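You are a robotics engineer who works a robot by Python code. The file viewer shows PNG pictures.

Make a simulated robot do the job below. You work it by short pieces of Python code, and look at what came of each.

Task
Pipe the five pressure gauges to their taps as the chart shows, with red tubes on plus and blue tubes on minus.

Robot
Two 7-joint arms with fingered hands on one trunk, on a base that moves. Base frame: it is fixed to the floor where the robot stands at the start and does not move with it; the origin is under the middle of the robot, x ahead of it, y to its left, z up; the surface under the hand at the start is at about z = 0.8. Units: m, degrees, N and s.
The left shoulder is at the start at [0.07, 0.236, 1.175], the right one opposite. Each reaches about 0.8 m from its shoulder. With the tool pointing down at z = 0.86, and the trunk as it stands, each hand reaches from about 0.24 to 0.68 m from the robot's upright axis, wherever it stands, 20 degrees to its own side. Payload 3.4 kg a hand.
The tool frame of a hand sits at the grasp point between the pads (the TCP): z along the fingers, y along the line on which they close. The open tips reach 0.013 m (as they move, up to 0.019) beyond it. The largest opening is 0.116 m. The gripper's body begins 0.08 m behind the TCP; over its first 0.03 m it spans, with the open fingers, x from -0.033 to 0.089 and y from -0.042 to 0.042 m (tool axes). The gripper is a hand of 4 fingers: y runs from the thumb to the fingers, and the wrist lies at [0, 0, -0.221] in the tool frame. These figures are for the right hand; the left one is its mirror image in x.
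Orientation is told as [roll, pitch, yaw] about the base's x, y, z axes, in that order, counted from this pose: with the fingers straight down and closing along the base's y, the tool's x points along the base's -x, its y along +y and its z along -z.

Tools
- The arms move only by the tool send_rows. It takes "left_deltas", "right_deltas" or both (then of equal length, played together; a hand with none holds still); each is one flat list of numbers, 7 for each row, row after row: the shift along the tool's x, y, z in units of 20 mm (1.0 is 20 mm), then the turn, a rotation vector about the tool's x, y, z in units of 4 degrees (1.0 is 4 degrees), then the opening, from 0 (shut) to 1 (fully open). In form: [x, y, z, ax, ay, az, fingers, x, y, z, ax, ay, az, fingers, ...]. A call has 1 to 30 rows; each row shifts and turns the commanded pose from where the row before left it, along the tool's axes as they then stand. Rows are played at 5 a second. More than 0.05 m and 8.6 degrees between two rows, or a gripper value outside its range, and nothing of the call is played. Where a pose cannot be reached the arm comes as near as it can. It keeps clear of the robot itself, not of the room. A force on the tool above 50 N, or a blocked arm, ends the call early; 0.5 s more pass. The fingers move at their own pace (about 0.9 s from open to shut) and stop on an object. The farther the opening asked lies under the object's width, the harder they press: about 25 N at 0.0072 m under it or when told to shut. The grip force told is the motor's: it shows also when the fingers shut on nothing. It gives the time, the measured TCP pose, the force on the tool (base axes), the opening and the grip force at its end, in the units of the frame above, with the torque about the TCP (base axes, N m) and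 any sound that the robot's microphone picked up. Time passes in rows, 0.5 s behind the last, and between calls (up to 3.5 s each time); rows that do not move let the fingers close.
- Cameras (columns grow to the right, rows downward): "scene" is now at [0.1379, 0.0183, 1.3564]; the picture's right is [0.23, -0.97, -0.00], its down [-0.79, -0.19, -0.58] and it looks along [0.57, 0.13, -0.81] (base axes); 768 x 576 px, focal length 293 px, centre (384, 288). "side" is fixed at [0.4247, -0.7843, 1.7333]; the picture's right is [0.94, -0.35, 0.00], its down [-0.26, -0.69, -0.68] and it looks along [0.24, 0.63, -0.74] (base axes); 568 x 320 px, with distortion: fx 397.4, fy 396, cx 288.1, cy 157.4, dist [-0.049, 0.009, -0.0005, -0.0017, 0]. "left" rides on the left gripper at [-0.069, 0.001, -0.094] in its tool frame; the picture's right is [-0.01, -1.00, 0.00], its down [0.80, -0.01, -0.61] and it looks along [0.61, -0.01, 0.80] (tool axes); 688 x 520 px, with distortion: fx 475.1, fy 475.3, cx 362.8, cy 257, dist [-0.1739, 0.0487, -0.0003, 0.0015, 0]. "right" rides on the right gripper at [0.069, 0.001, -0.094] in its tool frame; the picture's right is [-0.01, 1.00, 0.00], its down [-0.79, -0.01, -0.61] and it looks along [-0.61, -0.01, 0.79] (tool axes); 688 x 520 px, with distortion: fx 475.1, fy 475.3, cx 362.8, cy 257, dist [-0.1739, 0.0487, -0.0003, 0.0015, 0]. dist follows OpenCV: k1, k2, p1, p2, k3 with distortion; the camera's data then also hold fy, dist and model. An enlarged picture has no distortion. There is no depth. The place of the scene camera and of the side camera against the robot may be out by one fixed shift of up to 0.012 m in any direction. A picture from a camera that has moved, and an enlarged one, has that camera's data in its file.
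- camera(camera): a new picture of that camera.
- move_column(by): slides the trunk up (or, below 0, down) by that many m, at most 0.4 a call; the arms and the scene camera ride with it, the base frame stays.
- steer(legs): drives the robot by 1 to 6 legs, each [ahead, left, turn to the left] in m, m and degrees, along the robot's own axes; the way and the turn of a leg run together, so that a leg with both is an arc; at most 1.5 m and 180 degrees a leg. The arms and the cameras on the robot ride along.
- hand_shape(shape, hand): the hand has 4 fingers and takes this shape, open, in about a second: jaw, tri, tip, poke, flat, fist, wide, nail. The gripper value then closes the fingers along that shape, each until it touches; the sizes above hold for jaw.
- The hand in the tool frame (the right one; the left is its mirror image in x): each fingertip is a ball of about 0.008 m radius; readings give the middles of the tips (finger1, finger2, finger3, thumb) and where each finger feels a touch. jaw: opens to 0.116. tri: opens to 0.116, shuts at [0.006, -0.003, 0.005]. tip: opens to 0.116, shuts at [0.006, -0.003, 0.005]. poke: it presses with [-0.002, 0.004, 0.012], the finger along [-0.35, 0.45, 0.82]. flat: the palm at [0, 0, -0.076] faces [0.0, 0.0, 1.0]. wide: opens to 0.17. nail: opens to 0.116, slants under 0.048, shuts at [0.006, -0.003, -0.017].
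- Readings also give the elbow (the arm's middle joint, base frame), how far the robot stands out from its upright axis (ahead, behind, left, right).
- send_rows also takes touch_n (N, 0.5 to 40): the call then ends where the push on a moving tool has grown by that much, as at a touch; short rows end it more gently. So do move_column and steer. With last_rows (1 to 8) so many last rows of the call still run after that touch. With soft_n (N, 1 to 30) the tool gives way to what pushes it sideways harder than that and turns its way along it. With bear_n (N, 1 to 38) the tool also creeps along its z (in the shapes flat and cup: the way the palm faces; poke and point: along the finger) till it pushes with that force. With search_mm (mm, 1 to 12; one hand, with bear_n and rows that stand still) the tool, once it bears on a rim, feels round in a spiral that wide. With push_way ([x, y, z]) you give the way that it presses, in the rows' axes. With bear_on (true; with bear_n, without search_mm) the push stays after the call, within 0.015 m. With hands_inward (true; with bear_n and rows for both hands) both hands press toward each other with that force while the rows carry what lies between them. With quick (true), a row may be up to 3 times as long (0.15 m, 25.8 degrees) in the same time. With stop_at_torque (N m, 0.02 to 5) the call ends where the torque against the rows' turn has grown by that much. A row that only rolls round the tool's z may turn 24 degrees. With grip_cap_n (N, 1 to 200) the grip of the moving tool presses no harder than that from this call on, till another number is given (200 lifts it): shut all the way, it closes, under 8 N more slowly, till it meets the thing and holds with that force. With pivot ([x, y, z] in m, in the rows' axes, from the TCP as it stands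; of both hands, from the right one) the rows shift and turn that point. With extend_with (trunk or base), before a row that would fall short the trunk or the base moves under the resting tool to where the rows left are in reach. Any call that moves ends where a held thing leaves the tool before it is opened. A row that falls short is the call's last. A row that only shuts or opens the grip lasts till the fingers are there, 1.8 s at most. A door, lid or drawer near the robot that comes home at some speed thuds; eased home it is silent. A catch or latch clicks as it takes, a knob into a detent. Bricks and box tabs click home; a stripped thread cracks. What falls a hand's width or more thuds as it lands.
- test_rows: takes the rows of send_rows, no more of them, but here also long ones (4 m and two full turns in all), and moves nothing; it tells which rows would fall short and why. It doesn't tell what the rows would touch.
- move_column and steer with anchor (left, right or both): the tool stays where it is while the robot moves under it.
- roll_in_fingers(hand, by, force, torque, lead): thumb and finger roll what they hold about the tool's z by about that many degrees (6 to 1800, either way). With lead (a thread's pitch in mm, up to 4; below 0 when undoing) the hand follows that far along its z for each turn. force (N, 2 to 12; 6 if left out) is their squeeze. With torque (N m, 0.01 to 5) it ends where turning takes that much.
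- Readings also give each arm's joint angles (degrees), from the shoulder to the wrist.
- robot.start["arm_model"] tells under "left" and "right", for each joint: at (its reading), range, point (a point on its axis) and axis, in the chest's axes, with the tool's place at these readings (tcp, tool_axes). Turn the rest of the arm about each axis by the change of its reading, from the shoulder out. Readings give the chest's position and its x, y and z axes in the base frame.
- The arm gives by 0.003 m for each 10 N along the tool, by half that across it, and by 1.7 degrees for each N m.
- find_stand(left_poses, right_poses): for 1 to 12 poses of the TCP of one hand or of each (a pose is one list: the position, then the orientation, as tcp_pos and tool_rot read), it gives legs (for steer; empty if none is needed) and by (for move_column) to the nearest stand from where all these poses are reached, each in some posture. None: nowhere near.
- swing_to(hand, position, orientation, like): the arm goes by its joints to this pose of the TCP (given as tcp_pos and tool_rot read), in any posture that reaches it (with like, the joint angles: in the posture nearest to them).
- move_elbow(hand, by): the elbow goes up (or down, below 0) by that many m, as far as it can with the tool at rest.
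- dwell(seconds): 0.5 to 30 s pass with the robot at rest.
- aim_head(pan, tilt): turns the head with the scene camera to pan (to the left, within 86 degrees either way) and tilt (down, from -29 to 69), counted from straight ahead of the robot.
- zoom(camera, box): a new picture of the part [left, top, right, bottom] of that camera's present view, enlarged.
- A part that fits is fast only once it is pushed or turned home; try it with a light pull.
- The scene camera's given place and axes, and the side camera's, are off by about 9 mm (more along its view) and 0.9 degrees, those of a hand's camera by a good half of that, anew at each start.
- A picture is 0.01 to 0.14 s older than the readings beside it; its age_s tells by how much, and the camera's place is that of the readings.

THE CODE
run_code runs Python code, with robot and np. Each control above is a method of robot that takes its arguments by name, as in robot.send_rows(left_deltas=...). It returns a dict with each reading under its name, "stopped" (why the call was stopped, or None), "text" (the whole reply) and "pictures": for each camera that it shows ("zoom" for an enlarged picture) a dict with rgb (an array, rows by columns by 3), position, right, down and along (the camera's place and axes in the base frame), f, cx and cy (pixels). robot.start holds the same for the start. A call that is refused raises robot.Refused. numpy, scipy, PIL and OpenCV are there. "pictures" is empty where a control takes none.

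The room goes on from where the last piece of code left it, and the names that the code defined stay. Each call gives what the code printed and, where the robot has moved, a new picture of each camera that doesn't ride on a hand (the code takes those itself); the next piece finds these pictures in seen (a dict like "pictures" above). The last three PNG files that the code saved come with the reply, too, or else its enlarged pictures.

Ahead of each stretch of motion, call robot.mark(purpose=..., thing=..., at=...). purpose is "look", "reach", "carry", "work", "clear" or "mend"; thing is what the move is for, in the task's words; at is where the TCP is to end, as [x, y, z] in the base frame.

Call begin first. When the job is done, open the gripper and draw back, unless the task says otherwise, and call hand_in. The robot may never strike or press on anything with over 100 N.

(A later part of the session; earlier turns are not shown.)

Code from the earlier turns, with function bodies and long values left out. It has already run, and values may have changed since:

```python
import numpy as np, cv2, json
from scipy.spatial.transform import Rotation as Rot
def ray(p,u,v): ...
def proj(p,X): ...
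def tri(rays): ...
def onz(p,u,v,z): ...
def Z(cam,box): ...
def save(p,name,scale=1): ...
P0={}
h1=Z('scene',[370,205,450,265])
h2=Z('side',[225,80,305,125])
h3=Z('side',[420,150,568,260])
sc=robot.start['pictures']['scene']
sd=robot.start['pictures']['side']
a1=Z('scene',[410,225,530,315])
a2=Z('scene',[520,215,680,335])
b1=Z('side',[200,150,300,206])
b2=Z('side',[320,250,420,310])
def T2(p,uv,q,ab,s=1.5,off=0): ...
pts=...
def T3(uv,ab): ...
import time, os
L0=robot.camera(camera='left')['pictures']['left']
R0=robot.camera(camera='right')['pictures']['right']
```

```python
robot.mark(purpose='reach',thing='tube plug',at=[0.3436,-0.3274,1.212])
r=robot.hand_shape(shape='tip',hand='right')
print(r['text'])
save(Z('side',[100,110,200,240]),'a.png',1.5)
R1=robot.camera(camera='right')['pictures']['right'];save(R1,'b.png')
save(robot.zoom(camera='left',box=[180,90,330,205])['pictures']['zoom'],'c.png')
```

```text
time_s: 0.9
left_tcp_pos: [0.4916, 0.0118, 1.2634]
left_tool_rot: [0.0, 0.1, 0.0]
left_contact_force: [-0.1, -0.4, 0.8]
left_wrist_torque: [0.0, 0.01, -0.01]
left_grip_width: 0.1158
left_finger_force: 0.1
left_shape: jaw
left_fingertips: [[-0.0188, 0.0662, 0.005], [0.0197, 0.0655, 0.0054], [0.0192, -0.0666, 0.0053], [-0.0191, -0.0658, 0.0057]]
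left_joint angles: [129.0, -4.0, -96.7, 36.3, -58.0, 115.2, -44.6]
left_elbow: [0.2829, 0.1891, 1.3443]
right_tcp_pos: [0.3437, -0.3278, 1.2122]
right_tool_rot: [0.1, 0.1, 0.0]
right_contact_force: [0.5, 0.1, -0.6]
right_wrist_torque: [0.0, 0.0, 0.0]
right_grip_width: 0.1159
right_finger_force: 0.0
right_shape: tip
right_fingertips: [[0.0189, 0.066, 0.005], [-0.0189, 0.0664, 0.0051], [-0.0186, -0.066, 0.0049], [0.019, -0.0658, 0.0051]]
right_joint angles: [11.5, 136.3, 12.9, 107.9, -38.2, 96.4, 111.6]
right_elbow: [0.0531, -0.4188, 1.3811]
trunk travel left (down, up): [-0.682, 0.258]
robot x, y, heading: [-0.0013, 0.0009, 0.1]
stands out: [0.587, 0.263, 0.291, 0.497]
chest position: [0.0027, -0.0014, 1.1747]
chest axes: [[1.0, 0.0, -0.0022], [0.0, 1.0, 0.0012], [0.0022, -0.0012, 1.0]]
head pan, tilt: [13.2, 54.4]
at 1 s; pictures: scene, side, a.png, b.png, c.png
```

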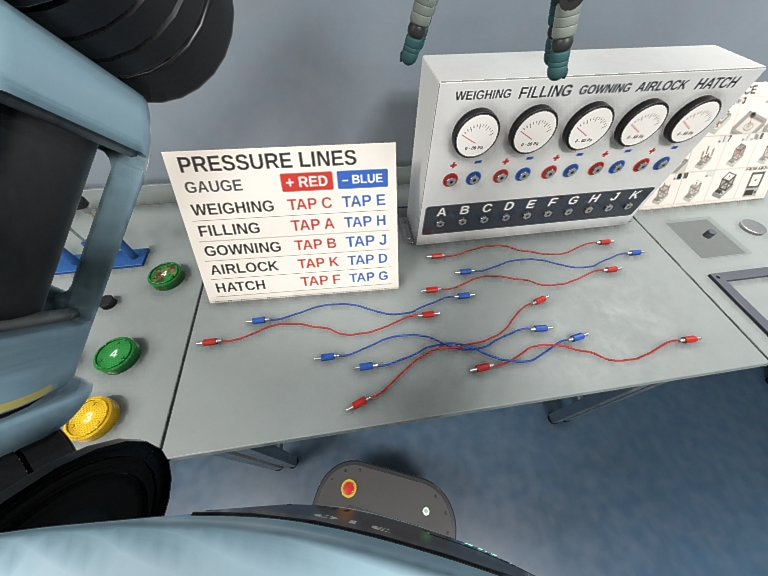

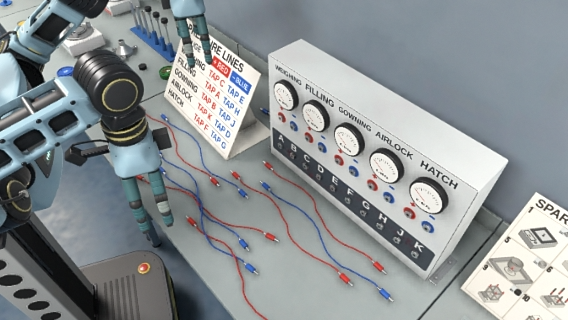

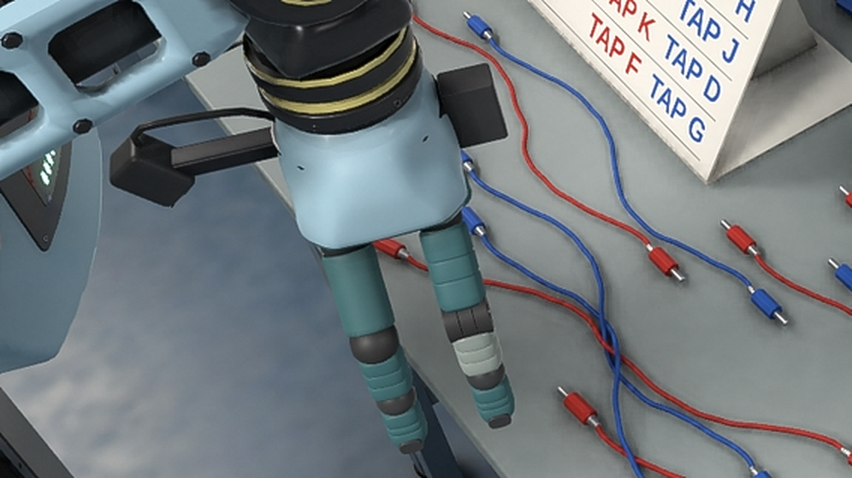

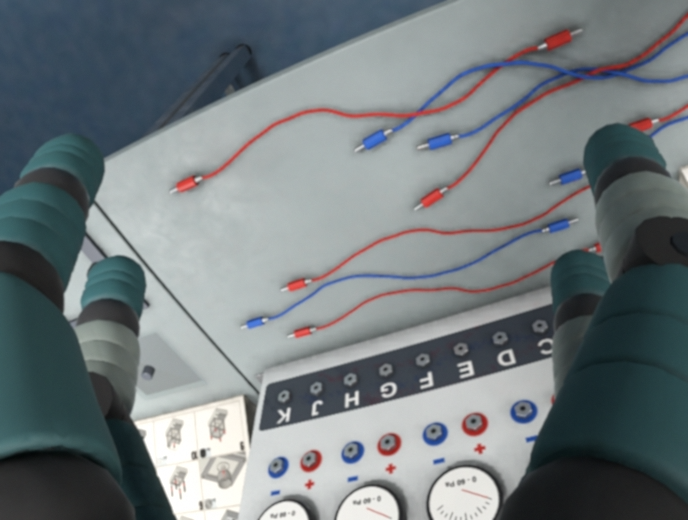

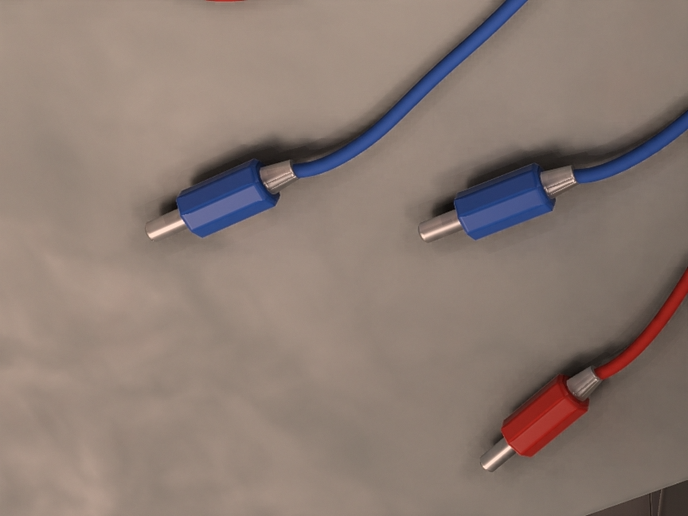

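```python
AM=robot.start['arm_model']
def rotm(ax,deg):
    ax=np.asarray(ax,float);return Rot.from_rotvec(ax/np.linalg.norm(ax)*np.radians(deg)).as_matrix()
R0m=np.diag([-1.,1,-1])
def rpy2R(rpy): return Rot.from_euler('xyz',rpy,degrees=True).as_matrix()@R0m
def R2rpy(R): return Rot.from_matrix(R@R0m.T).as_euler('xyz',degrees=True)
def fk(h,q):
    m=AM[h];R=np.eye(3);t=np.zeros(3);pts=[];axs=[]
    for i in range(7):
        p=R@np.array(m['point'][i])+t;a=R@np.array(m['axis'][i]);a/=np.linalg.norm(a)
        pts.append(p);axs.append(a)
        Ri=rotm(a,q[i]-m['at'][i]);R=Ri@R;t=Ri@(t-p)+p
    return R@np.array(m['tcp'])+t,R@np.array(m['tool_axes']).T,np.array(pts),np.array(axs)
for h in ['left','right']:
    p,R,pts_,ax=fk(h,np.zeros(7));print(h,p.round(3),R.round(2),pts_.round(3),ax.round(2),sep='\n')
# panel frame
Pt=np.array([P0[k] for k in 'ABCDEFGHJK']);U=Pt[-1]-Pt[0];U[2]=0;U/=np.linalg.norm(U);N=np.array([-U[1],U[0],0]);UP=np.array([0,0,1.])
O=np.array([0.6808,0.0603,0.0])
B=np.array([U,N,UP]).T
def toP(X): return (np.asarray(X)-O)@B
def frP(p): return O+B@np.asarray(p,float)
print(np.degrees(np.arctan2(N[1],N[0])))
for k in P0: print(k,toP(P0[k]).round(4))
plugs0={'r1L':(436,256),'r1R':(604,242),'b1L':(464,272),'b1R':(636,253),'r2L':(432,290),'r2R':(612,269),'b2R':(464,296),'b2L':(258,320),'r3L':(209,342),'r3R':(428,314),'b3L':(327,357),'b3R':(578,337),'b4L':(366,366),'b4R':(541,328),'r4L':(360,403),'r4R':(541,300),'r5L':(483,367),'r5R':(690,340)}
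for k,uv in plugs0.items(): print(k,toP(onz(sc,*uv,0.803)).round(3))
for nm,X in dict(robot=[0,0,0],hid1=[0.7128,0.2757,0.808],hid2=[0.734,0.233,0.808],chartTR=[0.680,0.1236,1.065],chartBR=[0.534,0.077,0.8]).items(): print(nm,toP(X).round(3))
save(Z('side',[205,60,305,170]),'a.png',1.5)
save(Z('scene',[290,430,490,580-4]),'b.png')
save(Z('scene',[60,150,260,300]),'c.png')
```

```text
left
[ 0.069  0.237 -0.798]
[[-0.  1.  0.]
 [ 1. -0. -0.]
 [-0.  0. -1.]]
[[ 0.067  0.171  0.   ]
 [ 0.067  0.238 -0.   ]
 [ 0.068  0.237 -0.082]
 [ 0.097  0.237 -0.274]
 [ 0.068  0.237 -0.371]
 [ 0.069  0.237 -0.577]
 [ 0.069  0.237 -0.632]]
[[ 0. -1.  0.]
 [ 1. -0.  0.]
 [-0.  0.  1.]
 [ 0. -1.  0.]
 [-0.  0.  1.]
 [ 0. -1.  0.]
 [-0.  0.  1.]]
right
[ 0.069 -0.236 -0.798]
[[-0.  1.  0.]
 [ 1.  0. -0.]
 [-0.  0. -1.]]
[[ 0.067 -0.168  0.   ]
 [ 0.067 -0.235  0.   ]
 [ 0.068 -0.235 -0.082]
 [ 0.097 -0.235 -0.273]
 [ 0.068 -0.235 -0.37 ]
 [ 0.069 -0.235 -0.576]
 [ 0.069 -0.235 -0.631]]
[[ 0. -1.  0.]
 [-1. -0. -0.]
 [ 0. -0. -1.]
 [ 0. -1.  0.]
 [ 0. -0. -1.]
 [ 0. -1.  0.]
 [ 0. -0. -1.]]
21.425546457489443
W+ [ 0.0556 -0.0071  0.9865]
W- [ 0.1061 -0.0071  0.9865]
F+ [ 0.1654 -0.0084  0.987 ]
F- [ 0.2156 -0.0082  0.9862]
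G+ [ 0.2757 -0.0083  0.9858]
A [ 0.0509 -0.0075  0.8711]
B [ 0.1059 -0.0079  0.8713]
C [ 0.1613 -0.0079  0.8709]
D [ 0.2164 -0.0077  0.8705]
E [ 0.2712 -0.0081  0.8704]
F [ 0.3261 -0.0078  0.8703]
G- [ 0.3254 -0.0086  0.9859]
A+ [ 0.3847 -0.0093  0.9858]
A- [ 0.4345 -0.0085  0.985 ]
H+ [ 0.4949 -0.0082  0.9844]
H- [ 0.5442 -0.0082  0.984 ]
G [ 0.381  -0.0078  0.87  ]
H [ 0.4356 -0.0076  0.8691]
J [ 0.4907 -0.0072  0.8687]
K [ 0.5455 -0.0075  0.8678]
r1L [ 0.04  -0.051  0.803]
r1R [ 0.485 -0.066  0.803]
b1L [ 0.094 -0.11   0.803]
b1R [ 0.543 -0.114  0.803]
r2L [ 0.005 -0.151  0.803]
r2R [ 0.452 -0.153  0.803]
b2R [ 0.073 -0.178  0.803]
b2L [-0.384 -0.174  0.803]
r3L [-0.479 -0.213  0.803]
r3R [-0.019 -0.212  0.803]
b3L [-0.24  -0.28   0.803]
b3R [ 0.276 -0.311  0.803]
b4L [-0.165 -0.309  0.803]
b4R [ 0.21  -0.28   0.803]
r4L [-0.183 -0.377  0.803]
r4R [ 0.241 -0.213  0.803]
r5L [ 0.06  -0.344  0.803]
r5R [ 0.5   -0.35   0.803]
robot [-0.193 -0.656  0.   ]
hid1 [-0.189  0.108  0.808]
hid2 [-0.141  0.113  0.808]
chartTR [-0.059  0.022  1.065]
chartBR [-0.069 -0.131  0.8  ]
at 1 s; pictures: a.png, b.png, c.png
```

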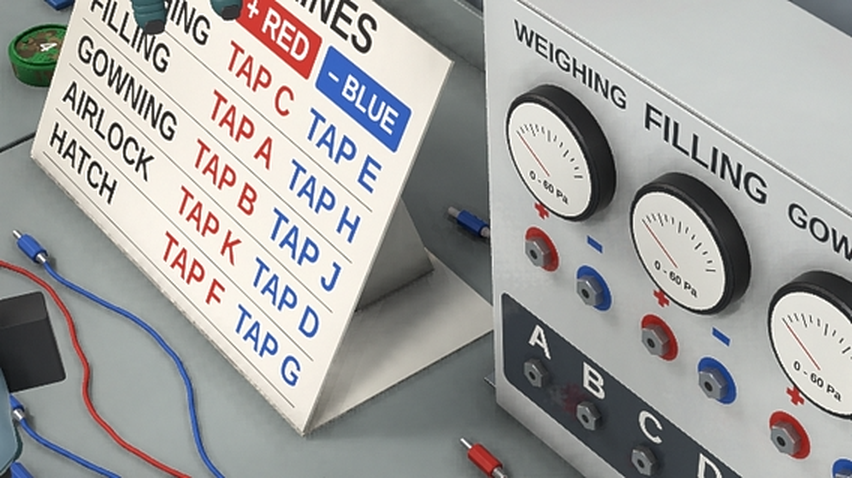

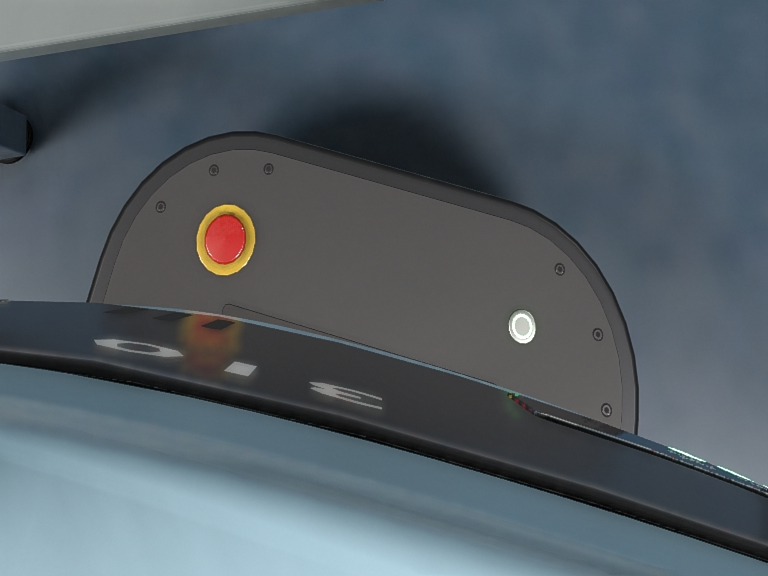

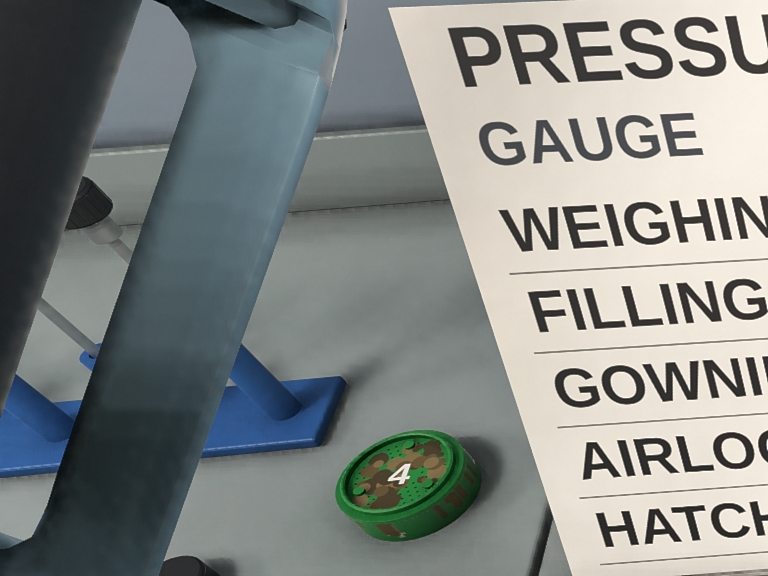

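```python
c=Z('scene',[60,150,260,300])
print('lip base',toP(onz(c,380,205,0.797)).round(3),toP(onz(c,290,212,0.797)).round(3))
print('lip base side',toP(onz(h3,375/1.5,297/1.5,0.797)).round(3), toP(onz(h3,455/1.5,355/1.5,0.797)).round(3))
print('hidden cord',toP(onz(h1,262,25,0.80)).round(3),toP(onz(h1,360,17,0.80)).round(3))
for uv in [(292,468),(552,420),(350,460),(435,485),(455,520)]:
    print(uv,toP(onz(sc,*uv,0.0)).round(3),toP(onz(sc,*uv,0.25)).round(3),onz(sc,*uv,0.25).round(3))
save(Z('scene',[200,420,360,500]),'a.png');save(Z('scene',[500,350,700,450]),'b.png')
hz=Z('side',[55,70,195,240]);save(hz,'c.png',2)
for p in [[0.089,0,-0.08],[0.069,0,-0.094],[0,0,-0.221],[0,0,0],[-0.033,-0.042,-0.08],[0.033,-0.042,-0.08],[-0.06,0,-0.12],[-0.019,-0.066,0.005],[0.019,-0.066,0.005]]:
    X=np.array(r['right_tcp_pos'])+rpy2R(r['right_tool_rot'])@np.array(p);print(p,(proj(hz,X)*2).round(0))
```

```text
lip base [-0.718  0.275  0.797] [-0.784  0.276  0.797]
lip base side [0.581 0.262 0.797] [0.639 0.26  0.797]
hidden cord [-0.024  0.151  0.8  ] [0.006 0.15  0.8  ]
(292, 468) [-0.508 -0.375  0.   ] [-0.444 -0.402  0.25 ] [0.144 0.327 0.25 ]
(552, 420) [ 0.592 -0.356  0.   ] [ 0.453 -0.386  0.25 ] [ 0.487 -0.503  0.25 ]
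(350, 460) [-0.279 -0.381  0.   ] [-0.257 -0.407  0.25 ] [0.208 0.151 0.25 ]
(435, 485) [ 0.038 -0.511  0.   ] [ 0.002 -0.512  0.25 ] [ 0.204 -0.128  0.25 ]
(455, 520) [ 0.084 -0.624  0.   ] [ 0.039 -0.605  0.25 ] [ 0.132 -0.197  0.25 ]
[0.089, 0, -0.08] [300. 398.]
[0.069, 0, -0.094] [340. 362.]
[0, 0, -0.221] [412.  58.]
[0, 0, 0] [585. 460.]
[-0.033, -0.042, -0.08] [631. 393.]
[0.033, -0.042, -0.08] [456. 438.]
[-0.06, 0, -0.12] [661. 233.]
[-0.019, -0.066, 0.005] [653. 571.]
[0.019, -0.066, 0.005] [561. 598.]
at 1 s; pictures: a.png, b.png, c.png
```

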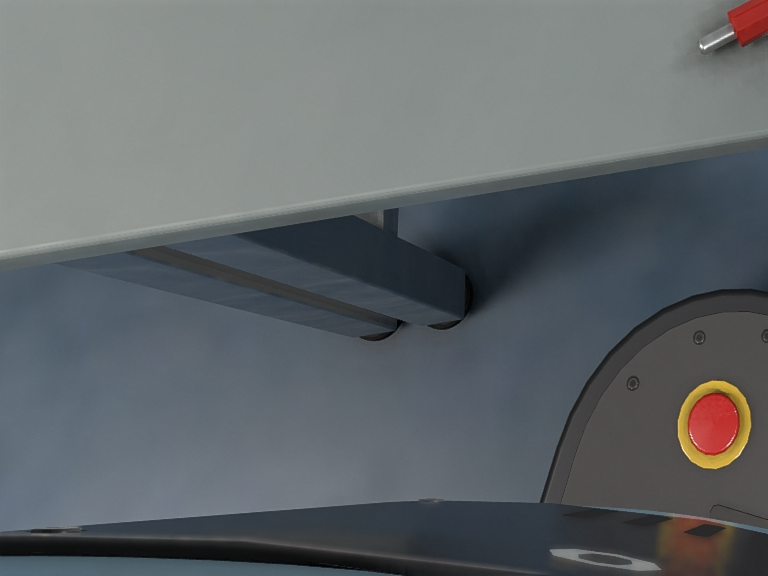

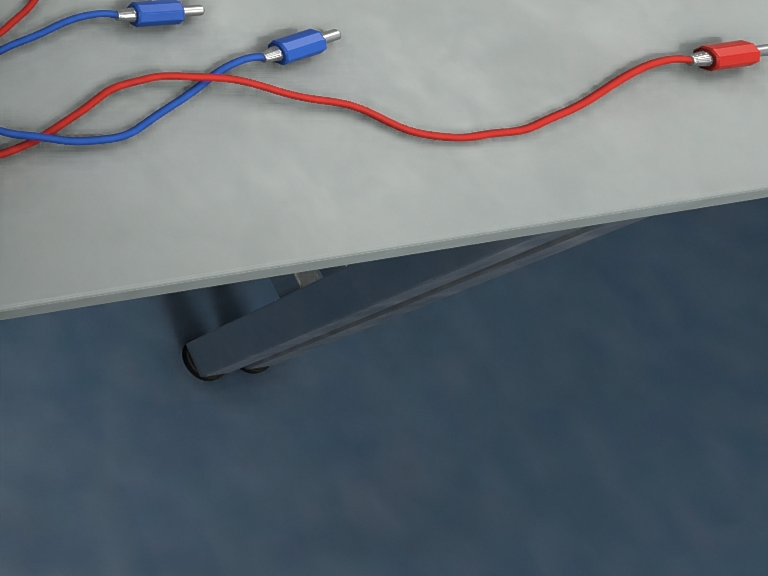

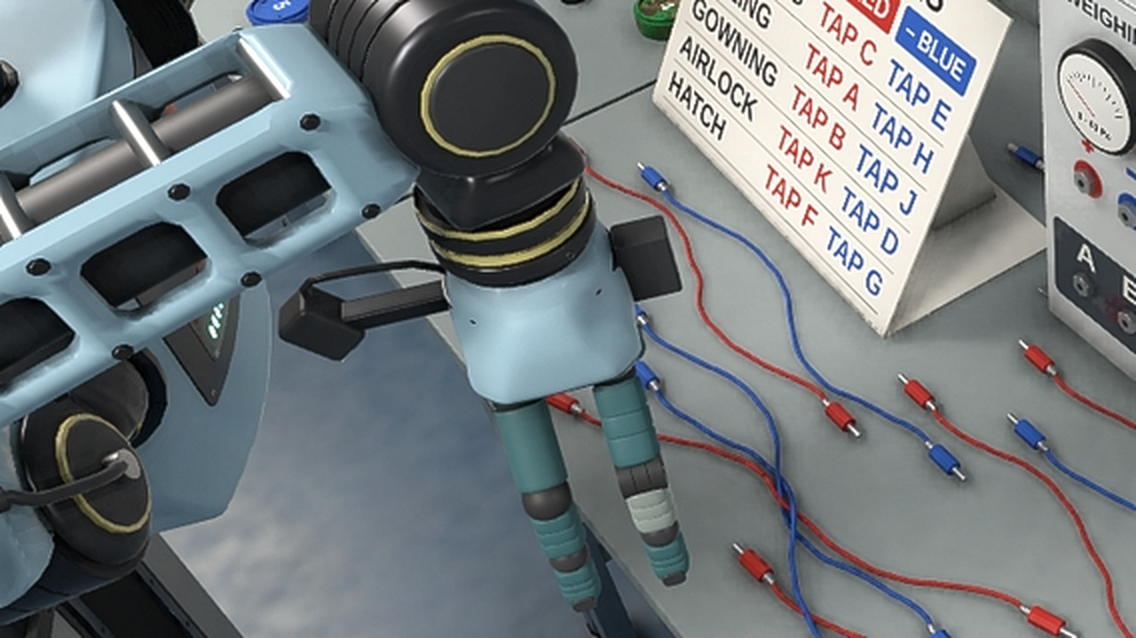

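```python
from scipy.optimize import least_squares
SG={'right':1.0,'left':-1.0}
def toolR(h,d,theta,roll=0.0):
    """d: horizontal pin direction (base). tool z leans theta below d; camera on the upper/front side; roll about d"""
    d=np.asarray(d,float);d=d/np.linalg.norm(d);t=np.radians(theta)
    z=d*np.cos(t)-UP*np.sin(t);c=d*np.sin(t)+UP*np.cos(t);x=SG[h]*c;y=np.cross(z,x)
    return rotm(d,roll)@np.array([x,y,z]).T
def ik(h,p,R,q0,elb=None,w=0.0):
    lo,hi=np.array(AM[h]['range']).T
    def f(q):
        pp,RR,pts,_=fk(h,q)
        return np.r_[(pp-p)*100,Rot.from_matrix(RR@R.T).as_rotvec()*20,(q-q0)*0.0005]
    s=least_squares(f,np.clip(q0,lo+.1,hi-.1),bounds=(lo,hi),max_nfev=60)
    return s.x,np.linalg.norm(s.fun[:6])
def chest(u0,n0,z0=1.175,hd=0.0):
    Rc=rotm(UP,hd)@np.array([N,-U,UP]).T
    return frP([u0,n0,z0]),Rc
def tryik(h,X,R,ch,seeds):
    c,Rc=ch;out=[]
    for s in seeds:
        q,e=ik(h,Rc.T@(X-c),Rc.T@R,np.array(s,float));out.append((round(e,2),q.round(0).tolist(),toP(c+Rc@fk(h,q)[2][3]).round(2).tolist()))
    return sorted(out)[0]
seedR=[[20,45,0,90,0,30,0],[20,45,0,90,-60,60,60],[20,45,0,90,60,60,-60],[20,45,0,90,0,-30,0],[20,45,0,90,0,-30,160]]
ch=chest(0.27,-0.61)
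for h in ['right','left']:
  for nm,p,d in [('A',[0.05,-0.025,0.87],N),('K',[0.55,-0.025,0.87],N),('W+',[0.05,-0.025,0.986],N),('H-',[0.55,-0.025,0.986],N),('r1L',[0.04,-0.05,0.808],-U),('r1R',[0.485,-0.066,0.808],U),('b1R',[0.543,-0.114,0.808],U),('r5L',[0.06,-0.344,0.808],-U),('r5R',[0.5,-0.35,0.808],U),('r3R',[-0.02,-0.21,0.808],U),('b3L',[-0.24,-0.28,0.808],-U)]:
    print(h,nm,tryik(h,frP(p),toolR(h,d,30),ch,seedR))
# dial geometry
print(toP(T3((476,133),(284,95))[0]))
save(Z('scene',[440,95,570,193]),'a.png');save(Z('side',[265,70,345,140]),'b.png',1.5)
```

```text
right A (np.float64(3.41), [52.0, -23.0, -79.0, 48.0, -11.0, -63.0, 172.0], [0.37, -0.35, 1.03])
right K (np.float64(0.0), [0.0, 16.0, -2.0, 109.0, 9.0, -49.0, 99.0], [0.58, -0.51, 0.91])
right W+ (np.float64(2.15), [71.0, -23.0, -84.0, 55.0, 9.0, -75.0, 172.0], [0.37, -0.31, 1.1])
right H- (np.float64(0.0), [11.0, 18.0, 0.0, 120.0, 12.0, -70.0, 99.0], [0.59, -0.47, 0.92])
right r1L (np.float64(2.96), [57.0, -23.0, -46.0, 11.0, 95.0, -47.0, -3.0], [0.38, -0.33, 1.06])
right r1R (np.float64(0.09), [55.0, -21.0, -2.0, 11.0, 115.0, 98.0, 30.0], [0.4, -0.32, 1.05])
right b1R (np.float64(0.0), [24.0, -23.0, 4.0, 63.0, 98.0, 95.0, 6.0], [0.4, -0.41, 0.96])
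right r5L (np.float64(0.0), [-9.0, -5.0, -45.0, 101.0, 38.0, -59.0, 32.0], [0.46, -0.56, 0.9])
right r5R (np.float64(0.0), [-30.0, -23.0, -24.0, 111.0, 90.0, 100.0, 7.0], [0.39, -0.64, 0.95])
right r3R (np.float64(22.11), [61.0, -23.0, -90.0, 61.0, -132.0, 100.0, 78.0], [0.37, -0.33, 1.06])
right b3L (np.float64(12.78), [41.0, -23.0, -90.0, 55.0, -127.0, 14.0, -104.0], [0.37, -0.38, 0.99])
left A (np.float64(0.0), [1.0, 6.0, -7.0, 110.0, -4.0, -51.0, 101.0], [0.01, -0.51, 0.9])
left K (np.float64(7.58), [54.0, -23.0, -82.0, 49.0, -6.0, -57.0, 172.0], [0.17, -0.34, 1.04])
left W+ (np.float64(0.0), [12.0, -22.0, 7.0, 121.0, -10.0, -70.0, 72.0], [0.13, -0.46, 0.93])
left H- (np.float64(6.38), [72.0, -23.0, -85.0, 56.0, 11.0, -67.0, 172.0], [0.17, -0.31, 1.1])
left r1L (np.float64(0.68), [56.0, -20.0, -2.0, 11.0, 115.0, 95.0, 28.0], [0.13, -0.31, 1.06])
left r1R (np.float64(1.57), [56.0, -23.0, -34.0, 11.0, 84.0, -51.0, -4.0], [0.15, -0.33, 1.06])
left b1R (np.float64(1.09), [58.0, -23.0, -90.0, 19.0, 137.0, -38.0, 0.0], [0.17, -0.34, 1.05])
left r5L (np.float64(0.0), [-27.0, -23.0, -27.0, 107.0, 90.0, 104.0, 8.0], [0.15, -0.63, 0.94])
left r5R (np.float64(0.0), [-9.0, -8.0, -46.0, 98.0, 35.0, -58.0, 33.0], [0.09, -0.56, 0.91])
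left r3R (np.float64(0.0), [3.0, 37.0, 5.0, 78.0, 96.0, -98.0, -9.0], [-0.13, -0.5, 0.96])
left b3L (np.float64(0.0), [-15.0, 11.0, 8.0, 111.0, -47.0, -90.0, 172.0], [-0.02, -0.58, 0.91])
[ 0.08095892 -0.01352123  1.08872322]
at 1 s; pictures: a.png, b.png
```

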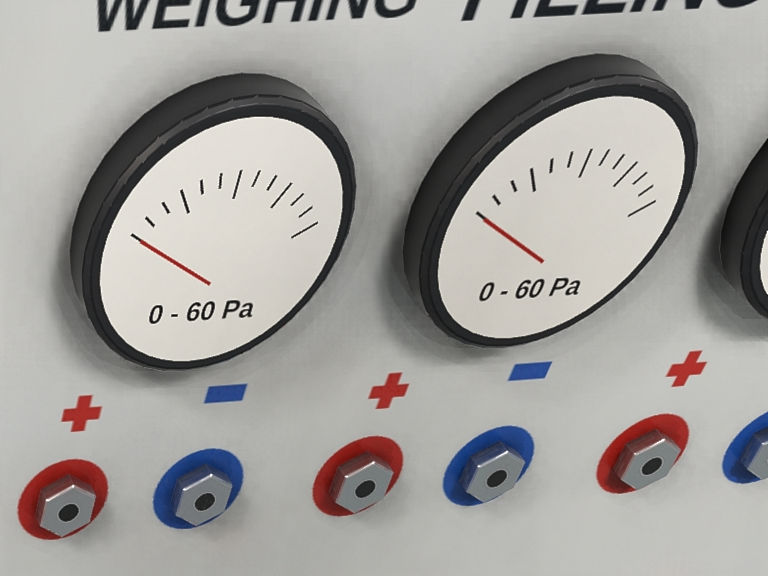

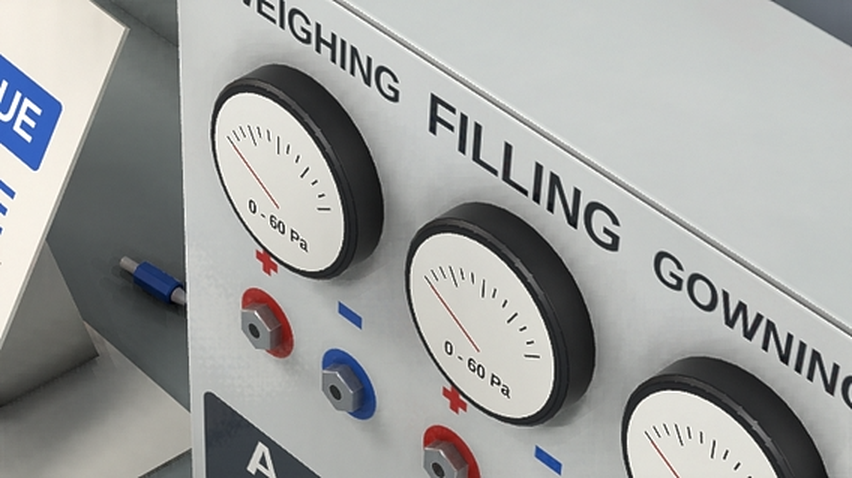

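```python
ga=Z('scene',[440,95,570,193]);gb=Z('side',[265,70,345,140])
for nm,a,b in [('pivotW',(210,284),(277,207)),('pivotF',(543,262),(479,352)),('tick0W',(133,235),(228,137)),('ringW+',(63,499),(268,323)),('plus',(82,413),(267,262)),('holeW+',(69,513),(255,332))]:
    X,e=T2(ga,a,gb,b);print(nm,toP(X).round(4),e)
def onplane(p,u,v,n):
    o,d=ray(p,u,v);t=(n-(o-O)@N)/(d@N);return toP(o+t*d)
for uv in [(150,369),(262,103),(85,300),(355,200)]: print(onplane(ga,*uv,-0.02).round(4))
```

```text
pivotW [ 0.0821 -0.0179  1.0732] [0.0024, 0.0024]
pivotF [ 0.1924 -0.0178  1.0723] [0.003, 0.003]
tick0W [ 0.0535 -0.0174  1.0902] [0.0022, 0.0022]
ringW+ [ 5.580e-02 -7.000e-04  9.873e-01] [0.002, 0.002]
plus [ 5.6100e-02 -9.0000e-04  1.0207e+00] [0.0018, 0.0018]
holeW+ [ 0.0559 -0.0081  0.9867] [0.0021, 0.0021]
[ 0.0693 -0.02    1.0447]
[ 0.0842 -0.02    1.1248]
[ 0.0425 -0.02    1.0699]
[ 0.1222 -0.02    1.0947]
at 1 s; pictures: 039_zoom.png, 040_zoom.png
```

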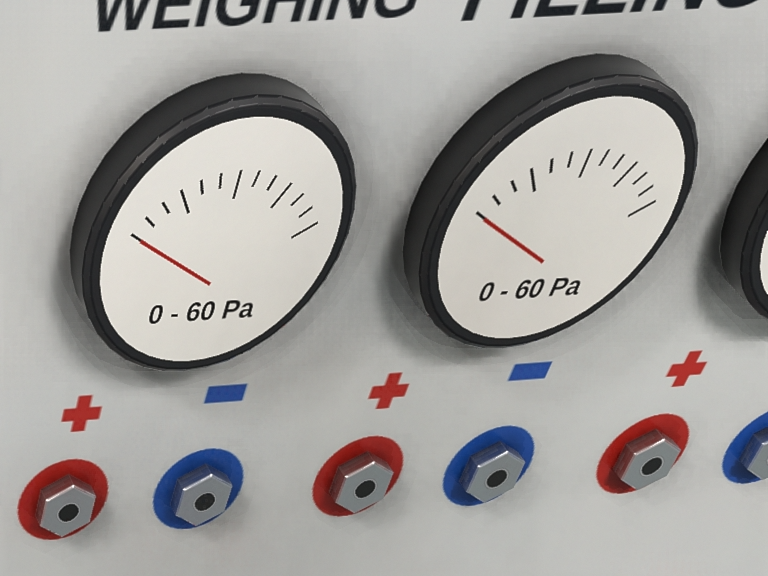

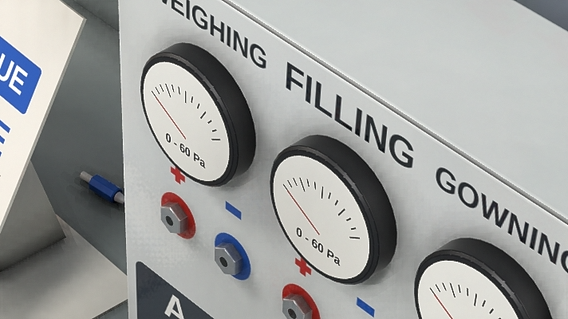

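```python
from scipy.spatial.transform import Slerp
ST={'r':r}
def upd(res):
    ST['r']=res;return res
def pose(h):
    s=ST['r'];return np.array(s[h+'_tcp_pos']),rpy2R(s[h+'_tool_rot'])
def rows_from(p0,R0,seq):
    out=[];p,R=p0,R0
    for (p1,R1,g) in seq:
        out+=list(R.T@(p1-p)/0.02)+list(np.degrees(Rot.from_matrix(R.T@R1).as_rotvec())/4)+[float(np.clip(g,0,1))]
        p,R=p1,R1
    return [float(x) for x in out]
def brief(res,hs=('left','right')):
    print('t',res['time_s'],'stopped:',res['stopped'])
    for h in hs:
        print(h,'P',toP(res[h+'_tcp_pos']).round(4),'rot',res[h+'_tool_rot'],'F',(np.array(res[h+'_contact_force'])@B).round(1),'w',res[h+'_grip_width'],'gf',res[h+'_finger_force'],'q',res[h+'_joint angles'],'elb',toP(res[h+'_elbow']).round(2))
    known=('time_s','left_','right_','trunk travel','robot x','stands out','chest ','head pan')
    for l in res['text'].split('\n'):
        if not l.startswith(known) or 'touch' in l: print('  >',l)
p,R=pose('right')
robot.mark(purpose='reach',thing='tube plug',at=list(p+[0,0,-0.08]))
seq=[(p+np.array([0,0,-0.08])*s,R,1-(0.72*s)) for s in [0.1,0.3,0.55,0.8,0.95,1]]
r=upd(robot.send_rows(right_deltas=rows_from(p,R,seq)))
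print(r['text'])
save(Z('side',[95,130,215,270]),'a.png',1.5)
R1=robot.camera(camera='right')['pictures']['right'];save(R1,'b.png')
```

```text
time_s: 2.9
left_tcp_pos: [0.4917, 0.0118, 1.2635]
left_tool_rot: [0.0, 0.1, 0.0]
left_contact_force: [0.8, -0.1, 0.1]
left_wrist_torque: [0.03, 0.0, -0.01]
left_grip_width: 0.1158
left_finger_force: 0.1
left_shape: jaw
left_fingertips: [[-0.0188, 0.0662, 0.005], [0.0197, 0.0655, 0.0054], [0.0192, -0.0666, 0.0053], [-0.0191, -0.0658, 0.0057]]
left_joint angles: [129.0, -4.0, -96.7, 36.3, -58.0, 115.2, -44.7]
left_elbow: [0.2829, 0.1891, 1.3443]
right_tcp_pos: [0.3453, -0.3281, 1.1331]
right_tool_rot: [0.1, 0.1, 0.0]
right_contact_force: [-0.1, 0.7, -0.3]
right_wrist_torque: [-0.01, -0.01, -0.01]
right_grip_width: 0.0326
right_finger_force: 0.1
right_shape: tip
right_fingertips: [[0.0194, 0.0195, 0.0033], [-0.0187, 0.0205, 0.0034], [-0.0195, -0.0205, 0.0028], [0.0191, -0.0223, 0.0025]]
right_joint angles: [12.0, 130.1, 6.3, 120.1, -46.2, 86.2, 116.4]
right_elbow: [0.0579, -0.4444, 1.3548]
right joints allow a turn about the tool's z of: [60.0, -300.0]
trunk travel left (down, up): [-0.682, 0.258]
robot x, y, heading: [-0.0013, 0.0009, 0.1]
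stands out: [0.587, 0.263, 0.291, 0.522]
chest position: [0.0027, -0.0014, 1.1745]
chest axes: [[1.0, 0.0, -0.0022], [0.0, 1.0, 0.0013], [0.0022, -0.0013, 1.0]]
head pan, tilt: [13.2, 54.4]
at 3 s; pictures: scene, side, a.png, b.png
```

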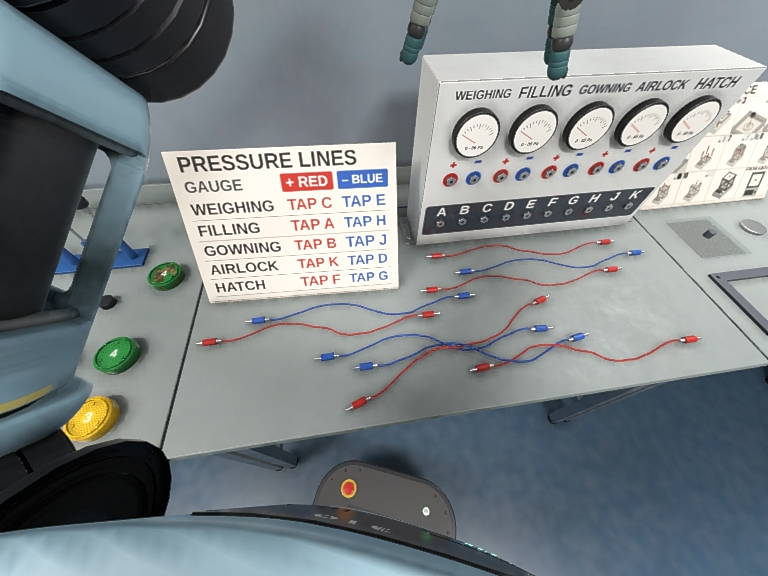

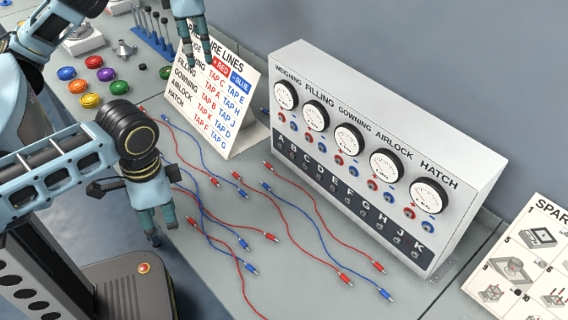

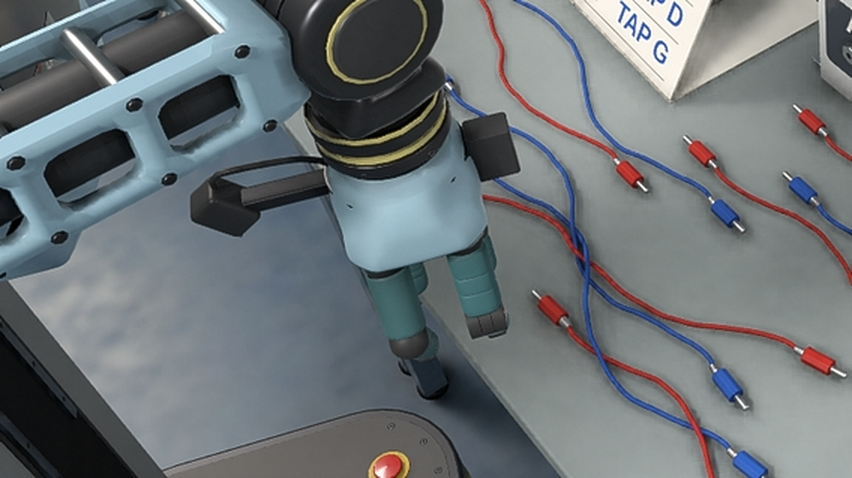

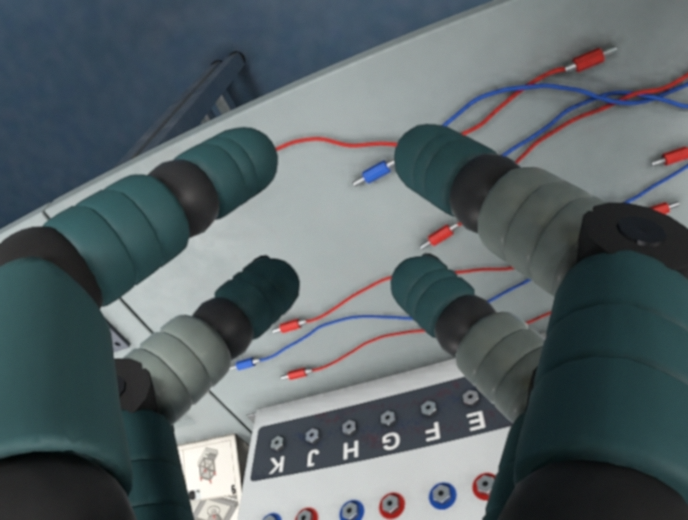

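```python
TH=22.0
def pinch_off(h): return np.array([-0.019*SG[h],0,0.004])
def tcp_for(h,Xp,R): return np.asarray(Xp)-R@pinch_off(h)
def jac(h,q):
    p,R,pts,ax=fk(h,q)
    J=np.vstack([np.cross(ax,p-pts).T,ax.T]);return p,R,pts,J
def ikn(h,p,R,q0,it=40):
    q=np.array(q0,float)
    for i in range(it):
        pp,RR,pts,J=jac(h,q)
        e=np.r_[p-pp,Rot.from_matrix(R@RR.T).as_rotvec()*0.25];J=J.copy();J[3:]*=0.25
        if np.linalg.norm(e)<2e-4: return q,True
        dq=J.T@np.linalg.solve(J@J.T+1e-4*np.eye(6),e);dq*=min(1,0.5/np.abs(dq).max());q+=np.degrees(dq)
    return q,False
def margin(h,q):
    lo,hi=np.array(AM[h]['range']).T;return float(np.minimum(q-lo,hi-q).min())
def selfman(h,p,R,q0,n=45):
    q,ok=ikn(h,p,R,q0)
    if not ok: return []
    out=[q]
    for sg in (1,-1):
        qq=q.copy();prev=None
        for i in range(n):
            nv=np.linalg.svd(jac(h,qq)[3])[2][-1]
            if prev is None: nv=nv*sg*np.sign(nv[2]+1e-9)
            elif nv@prev<0: nv=-nv
            prev=nv;qq,ok=ikn(h,p,R,qq+nv*7,6)
            if not ok or margin(h,qq)<-45: break
            out.append(qq)
    return out
def best(h,X,R,ch,seed=(10,15,-10,90,20,-50,80)):
    c,Rc=ch;qs=selfman(h,Rc.T@(X-c),Rc.T@R,seed,25)
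    if not qs: return None
    q=max(qs,key=lambda q:margin(h,q));return round(margin(h,q)),q.round(0).astype(int).tolist(),toP(c+Rc@fk(h,q)[2][3]).round(2).tolist()
t=time.time()
for u0,n0,z0 in [(0.55,-0.61,1.175),(0.55,-0.65,1.10)]:
  ch=chest(u0,n0,z0);print(u0,n0,z0)
  for nm,p,d in [('F',[0.326,-0.026,0.87],N),('H',[0.436,-0.026,0.87],N),('K',[0.546,-0.026,0.87],N),('Kpre',[0.546,-0.1,0.88],N),('r1R',[0.48,-0.066,0.808],U),('b1R',[0.54,-0.114,0.808],U),('r2R',[0.45,-0.153,0.808],U),('b3R',[0.276,-0.31,0.808],U),('b4R',[0.21,-0.28,0.808],U)]:
    R=toolR('left',d,TH);print(' ',nm,best('left',tcp_for('left',frP(p),R),R,ch))
print(time.time()-t)
```

```text
0.55 -0.61 1.175
  F (33, [5, 31, -23, 111, -12, -45, 135], [0.18, -0.49, 0.94])
  H (35, [9, 12, -32, 106, -27, -52, 134], [0.27, -0.48, 0.91])
  K (25, [20, 2, -47, 92, -38, -60, 147], [0.32, -0.43, 0.92])
  Kpre (27, [8, 4, -50, 108, -44, -66, 145], [0.31, -0.48, 0.91])
  r1R (44, [43, 24, -48, 51, 118, -71, -7], [0.22, -0.35, 1.0])
  b1R (50, [35, 27, -50, 71, 113, -59, 2], [0.21, -0.38, 0.98])
  r2R (49, [23, 39, -37, 81, 114, -66, 0], [0.15, -0.44, 0.98])
  b3R (35, [-29, 56, 6, 97, 125, -80, -18], [0.08, -0.59, 1.03])
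  b4R (28, [-14, 64, -7, 79, 134, -87, -25], [0.07, -0.55, 1.05])
0.55 -0.65 1.1
  F (34, [13, 15, -12, 110, -2, -54, 109], [0.25, -0.49, 0.85])
  H (38, [24, 15, -35, 105, -16, -62, 133], [0.26, -0.45, 0.87])
  K (27, [35, 4, -50, 92, -24, -69, 145], [0.32, -0.41, 0.89])
  Kpre (29, [26, 6, -52, 109, -29, -78, 143], [0.3, -0.44, 0.86])
  r1R (41, [54, 24, -52, 47, 121, -74, -1], [0.22, -0.36, 0.96])
  b1R (49, [44, 26, -48, 70, 112, -64, 11], [0.21, -0.39, 0.93])
  r2R (47, [34, 41, -40, 82, 117, -68, 9], [0.15, -0.44, 0.93])
  b3R (33, [-25, 63, 10, 102, 131, -81, -7], [0.07, -0.61, 0.98])
  b4R (25, [-8, 70, -6, 83, 139, -88, -16], [0.06, -0.57, 1.0])
1.5813195705413818
at 3 s; pictures: none, as the robot has not moved
```

```python
lz=Z('scene',[500,350,700,450])
for uv in [(205,379),(187,345),(183,360),(255,372)]: print(uv,toP(onz(lz,*uv,0.0)).round(3),toP(onz(lz,*uv,0.02)).round(3))
for uv in [(500,265),(620,225)]:
    print(uv,[toP(onz(lz,*uv,z)).round(3) for z in (0.4,0.5,0.6)])
bz=Z('scene',[290,430,490,576])
for uv in [(250,131),(400,167),(520,200),(637,400)]: print(uv,[onz(bz,*uv,z).round(3)[:2] for z in (0.05,0.2,0.3)])
def PL(h,p,d,th=TH,roll=0):
    R=toolR(h,d,th,roll);return list(map(float,tcp_for(h,frP(p),R)))+list(map(float,R2rpy(R)))
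ps=[PL('left',p,d) for p,d in [([0.326,-0.026,0.87],N),([0.546,-0.026,0.87],N),([0.546,-0.1,0.88],N),([0.48,-0.066,0.808],U),([0.54,-0.114,0.808],U),([0.45,-0.153,0.808],U),([0.276,-0.31,0.808],U),([0.21,-0.28,0.808],U)]]
print(robot.find_stand(left_poses=ps)['text'])
```

```text
(205, 379) [ 0.591 -0.371  0.   ] [ 0.579 -0.373  0.02 ]
(187, 345) [ 0.587 -0.334  0.   ] [ 0.576 -0.337  0.02 ]
(183, 360) [ 0.575 -0.349 -0.   ] [ 0.565 -0.351  0.02 ]
(255, 372) [ 0.649 -0.372  0.   ] [ 0.637 -0.374  0.02 ]
(500, 265) [array([ 0.652, -0.368,  0.4  ]), array([ 0.568, -0.384,  0.5  ]), array([ 0.483, -0.4  ,  0.6  ])]
(620, 225) [array([ 0.773, -0.352,  0.4  ]), array([ 0.676, -0.37 ,  0.5  ]), array([ 0.578, -0.387,  0.6  ])]
(250, 131) [array([0.225, 0.156]), array([0.215, 0.14 ]), array([0.209, 0.129])]
(400, 167) [array([0.23 , 0.003]), array([0.219, 0.004]), array([0.212, 0.006])]
(520, 200) [array([ 0.23 , -0.117]), array([ 0.219, -0.101]), array([ 0.212, -0.091])]
(637, 400) [array([ 0.104, -0.242]), array([ 0.108, -0.212]), array([ 0.111, -0.192])]
legs: [[0.225, -0.525, 0.0]]
by: -0.1
at 3 s; pictures: scene, side, 045_zoom.png, 046_zoom.png
```

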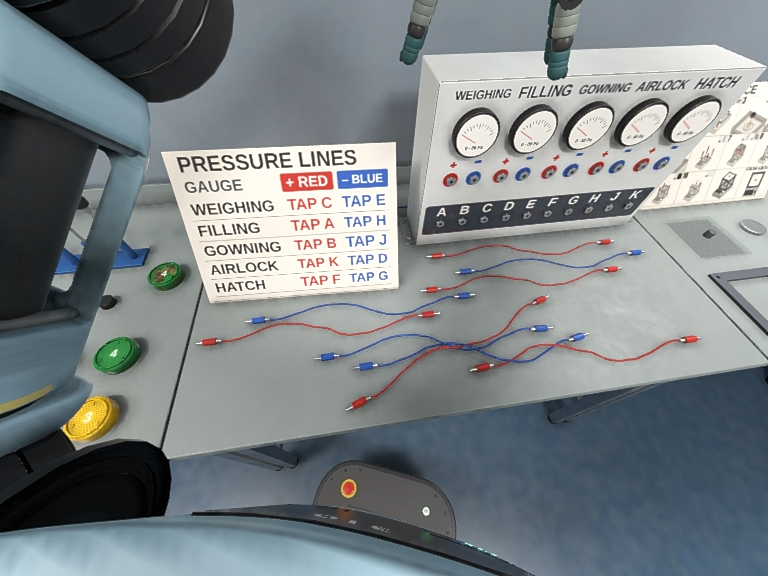

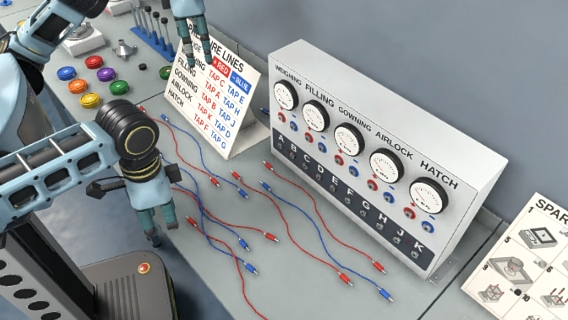

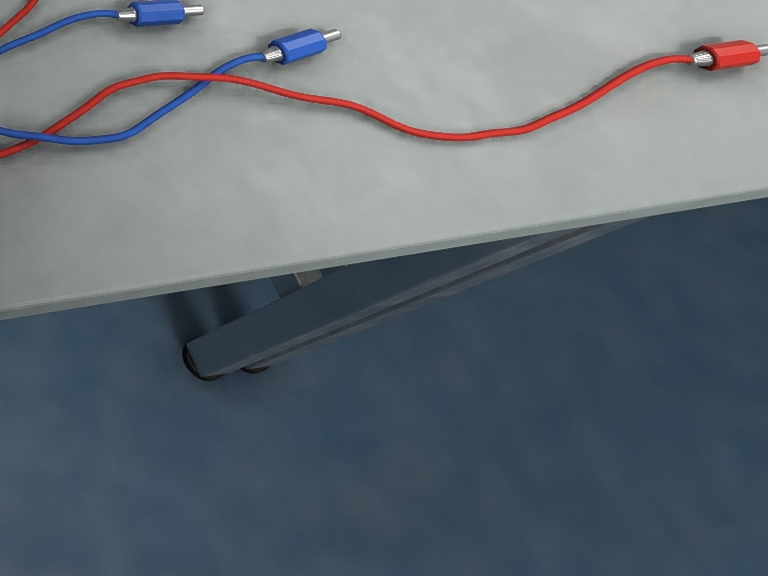

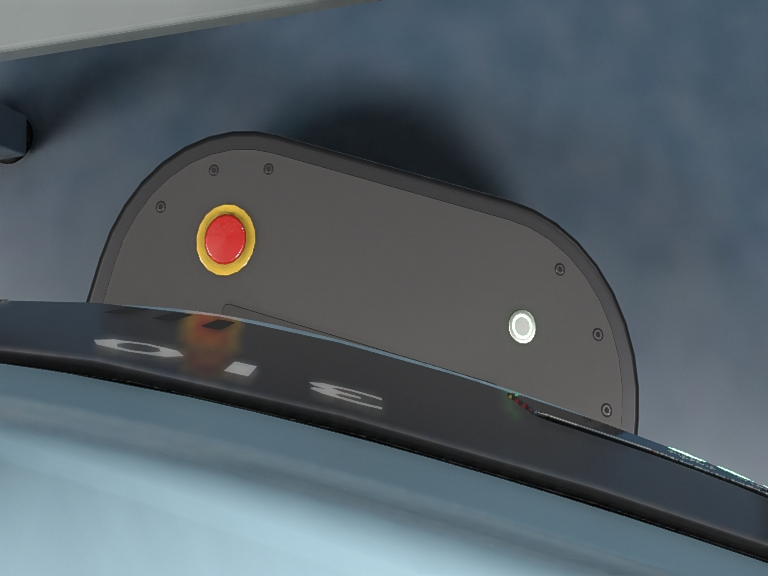

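```python
HD=np.degrees(np.arctan2(N[1],N[0]))
def leg_to(u0,n0,hd=None):
    hd=HD if hd is None else hd
    x,y,h=ST['r']['robot x, y, heading'];T=frP([u0,n0,0]);d=np.array([T[0]-x,T[1]-y,0]);dh=hd-h
    v=rotm(UP,-(h+dh/2))@d/np.sinc(np.radians(dh/2)/np.pi)
    return [float(v[0]),float(v[1]),float(dh)]
def curchest():
    s=ST['r'];return np.array(s['chest position']),np.array(s['chest axes']).T
lg=leg_to(0.55,-0.65);print(lg)
robot.mark(purpose='reach',thing='red tube nearest the panel',at=list(map(float,frP([0.55,-0.16,1.26]))))
r=upd(robot.steer(legs=[lg]));brief(r)
print(r['robot x, y, heading'],toP(list(r['robot x, y, heading'][:2])+[0]),r['chest position'],r['chest axes'])
```

```text
[0.14501808772309185, -0.734023544123269, 21.32554645748944]
t 7.4 stopped: None
left P [ 0.5366 -0.1623  1.2642] rot [0.0, 0.2, 20.4] F [ 0.1 -1.4  0. ] w 0.1158 gf 0.1 q [129.0, -4.1, -96.6, 36.2, -58.0, 115.3, -44.7] elb [ 0.36 -0.37  1.34]
right P [ 0.875  -0.3164  1.1314] rot [0.0, 0.1, 20.4] F [ 1.  -0.2  0.7] w 0.0324 gf 0.0 q [12.0, 130.1, 6.3, 120.3, -46.2, 86.1, 116.5] elb [ 0.98 -0.6   1.36]
[0.2684, -0.6809, 20.4] [ 0.53933155 -0.65465463  0.        ] [0.2721, -0.6847, 1.1738] [[0.9374, 0.3481, -0.002], [-0.3481, 0.9374, 0.0001], [0.0019, 0.0006, 1.0]]
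at 7 s; pictures: scene, side
```

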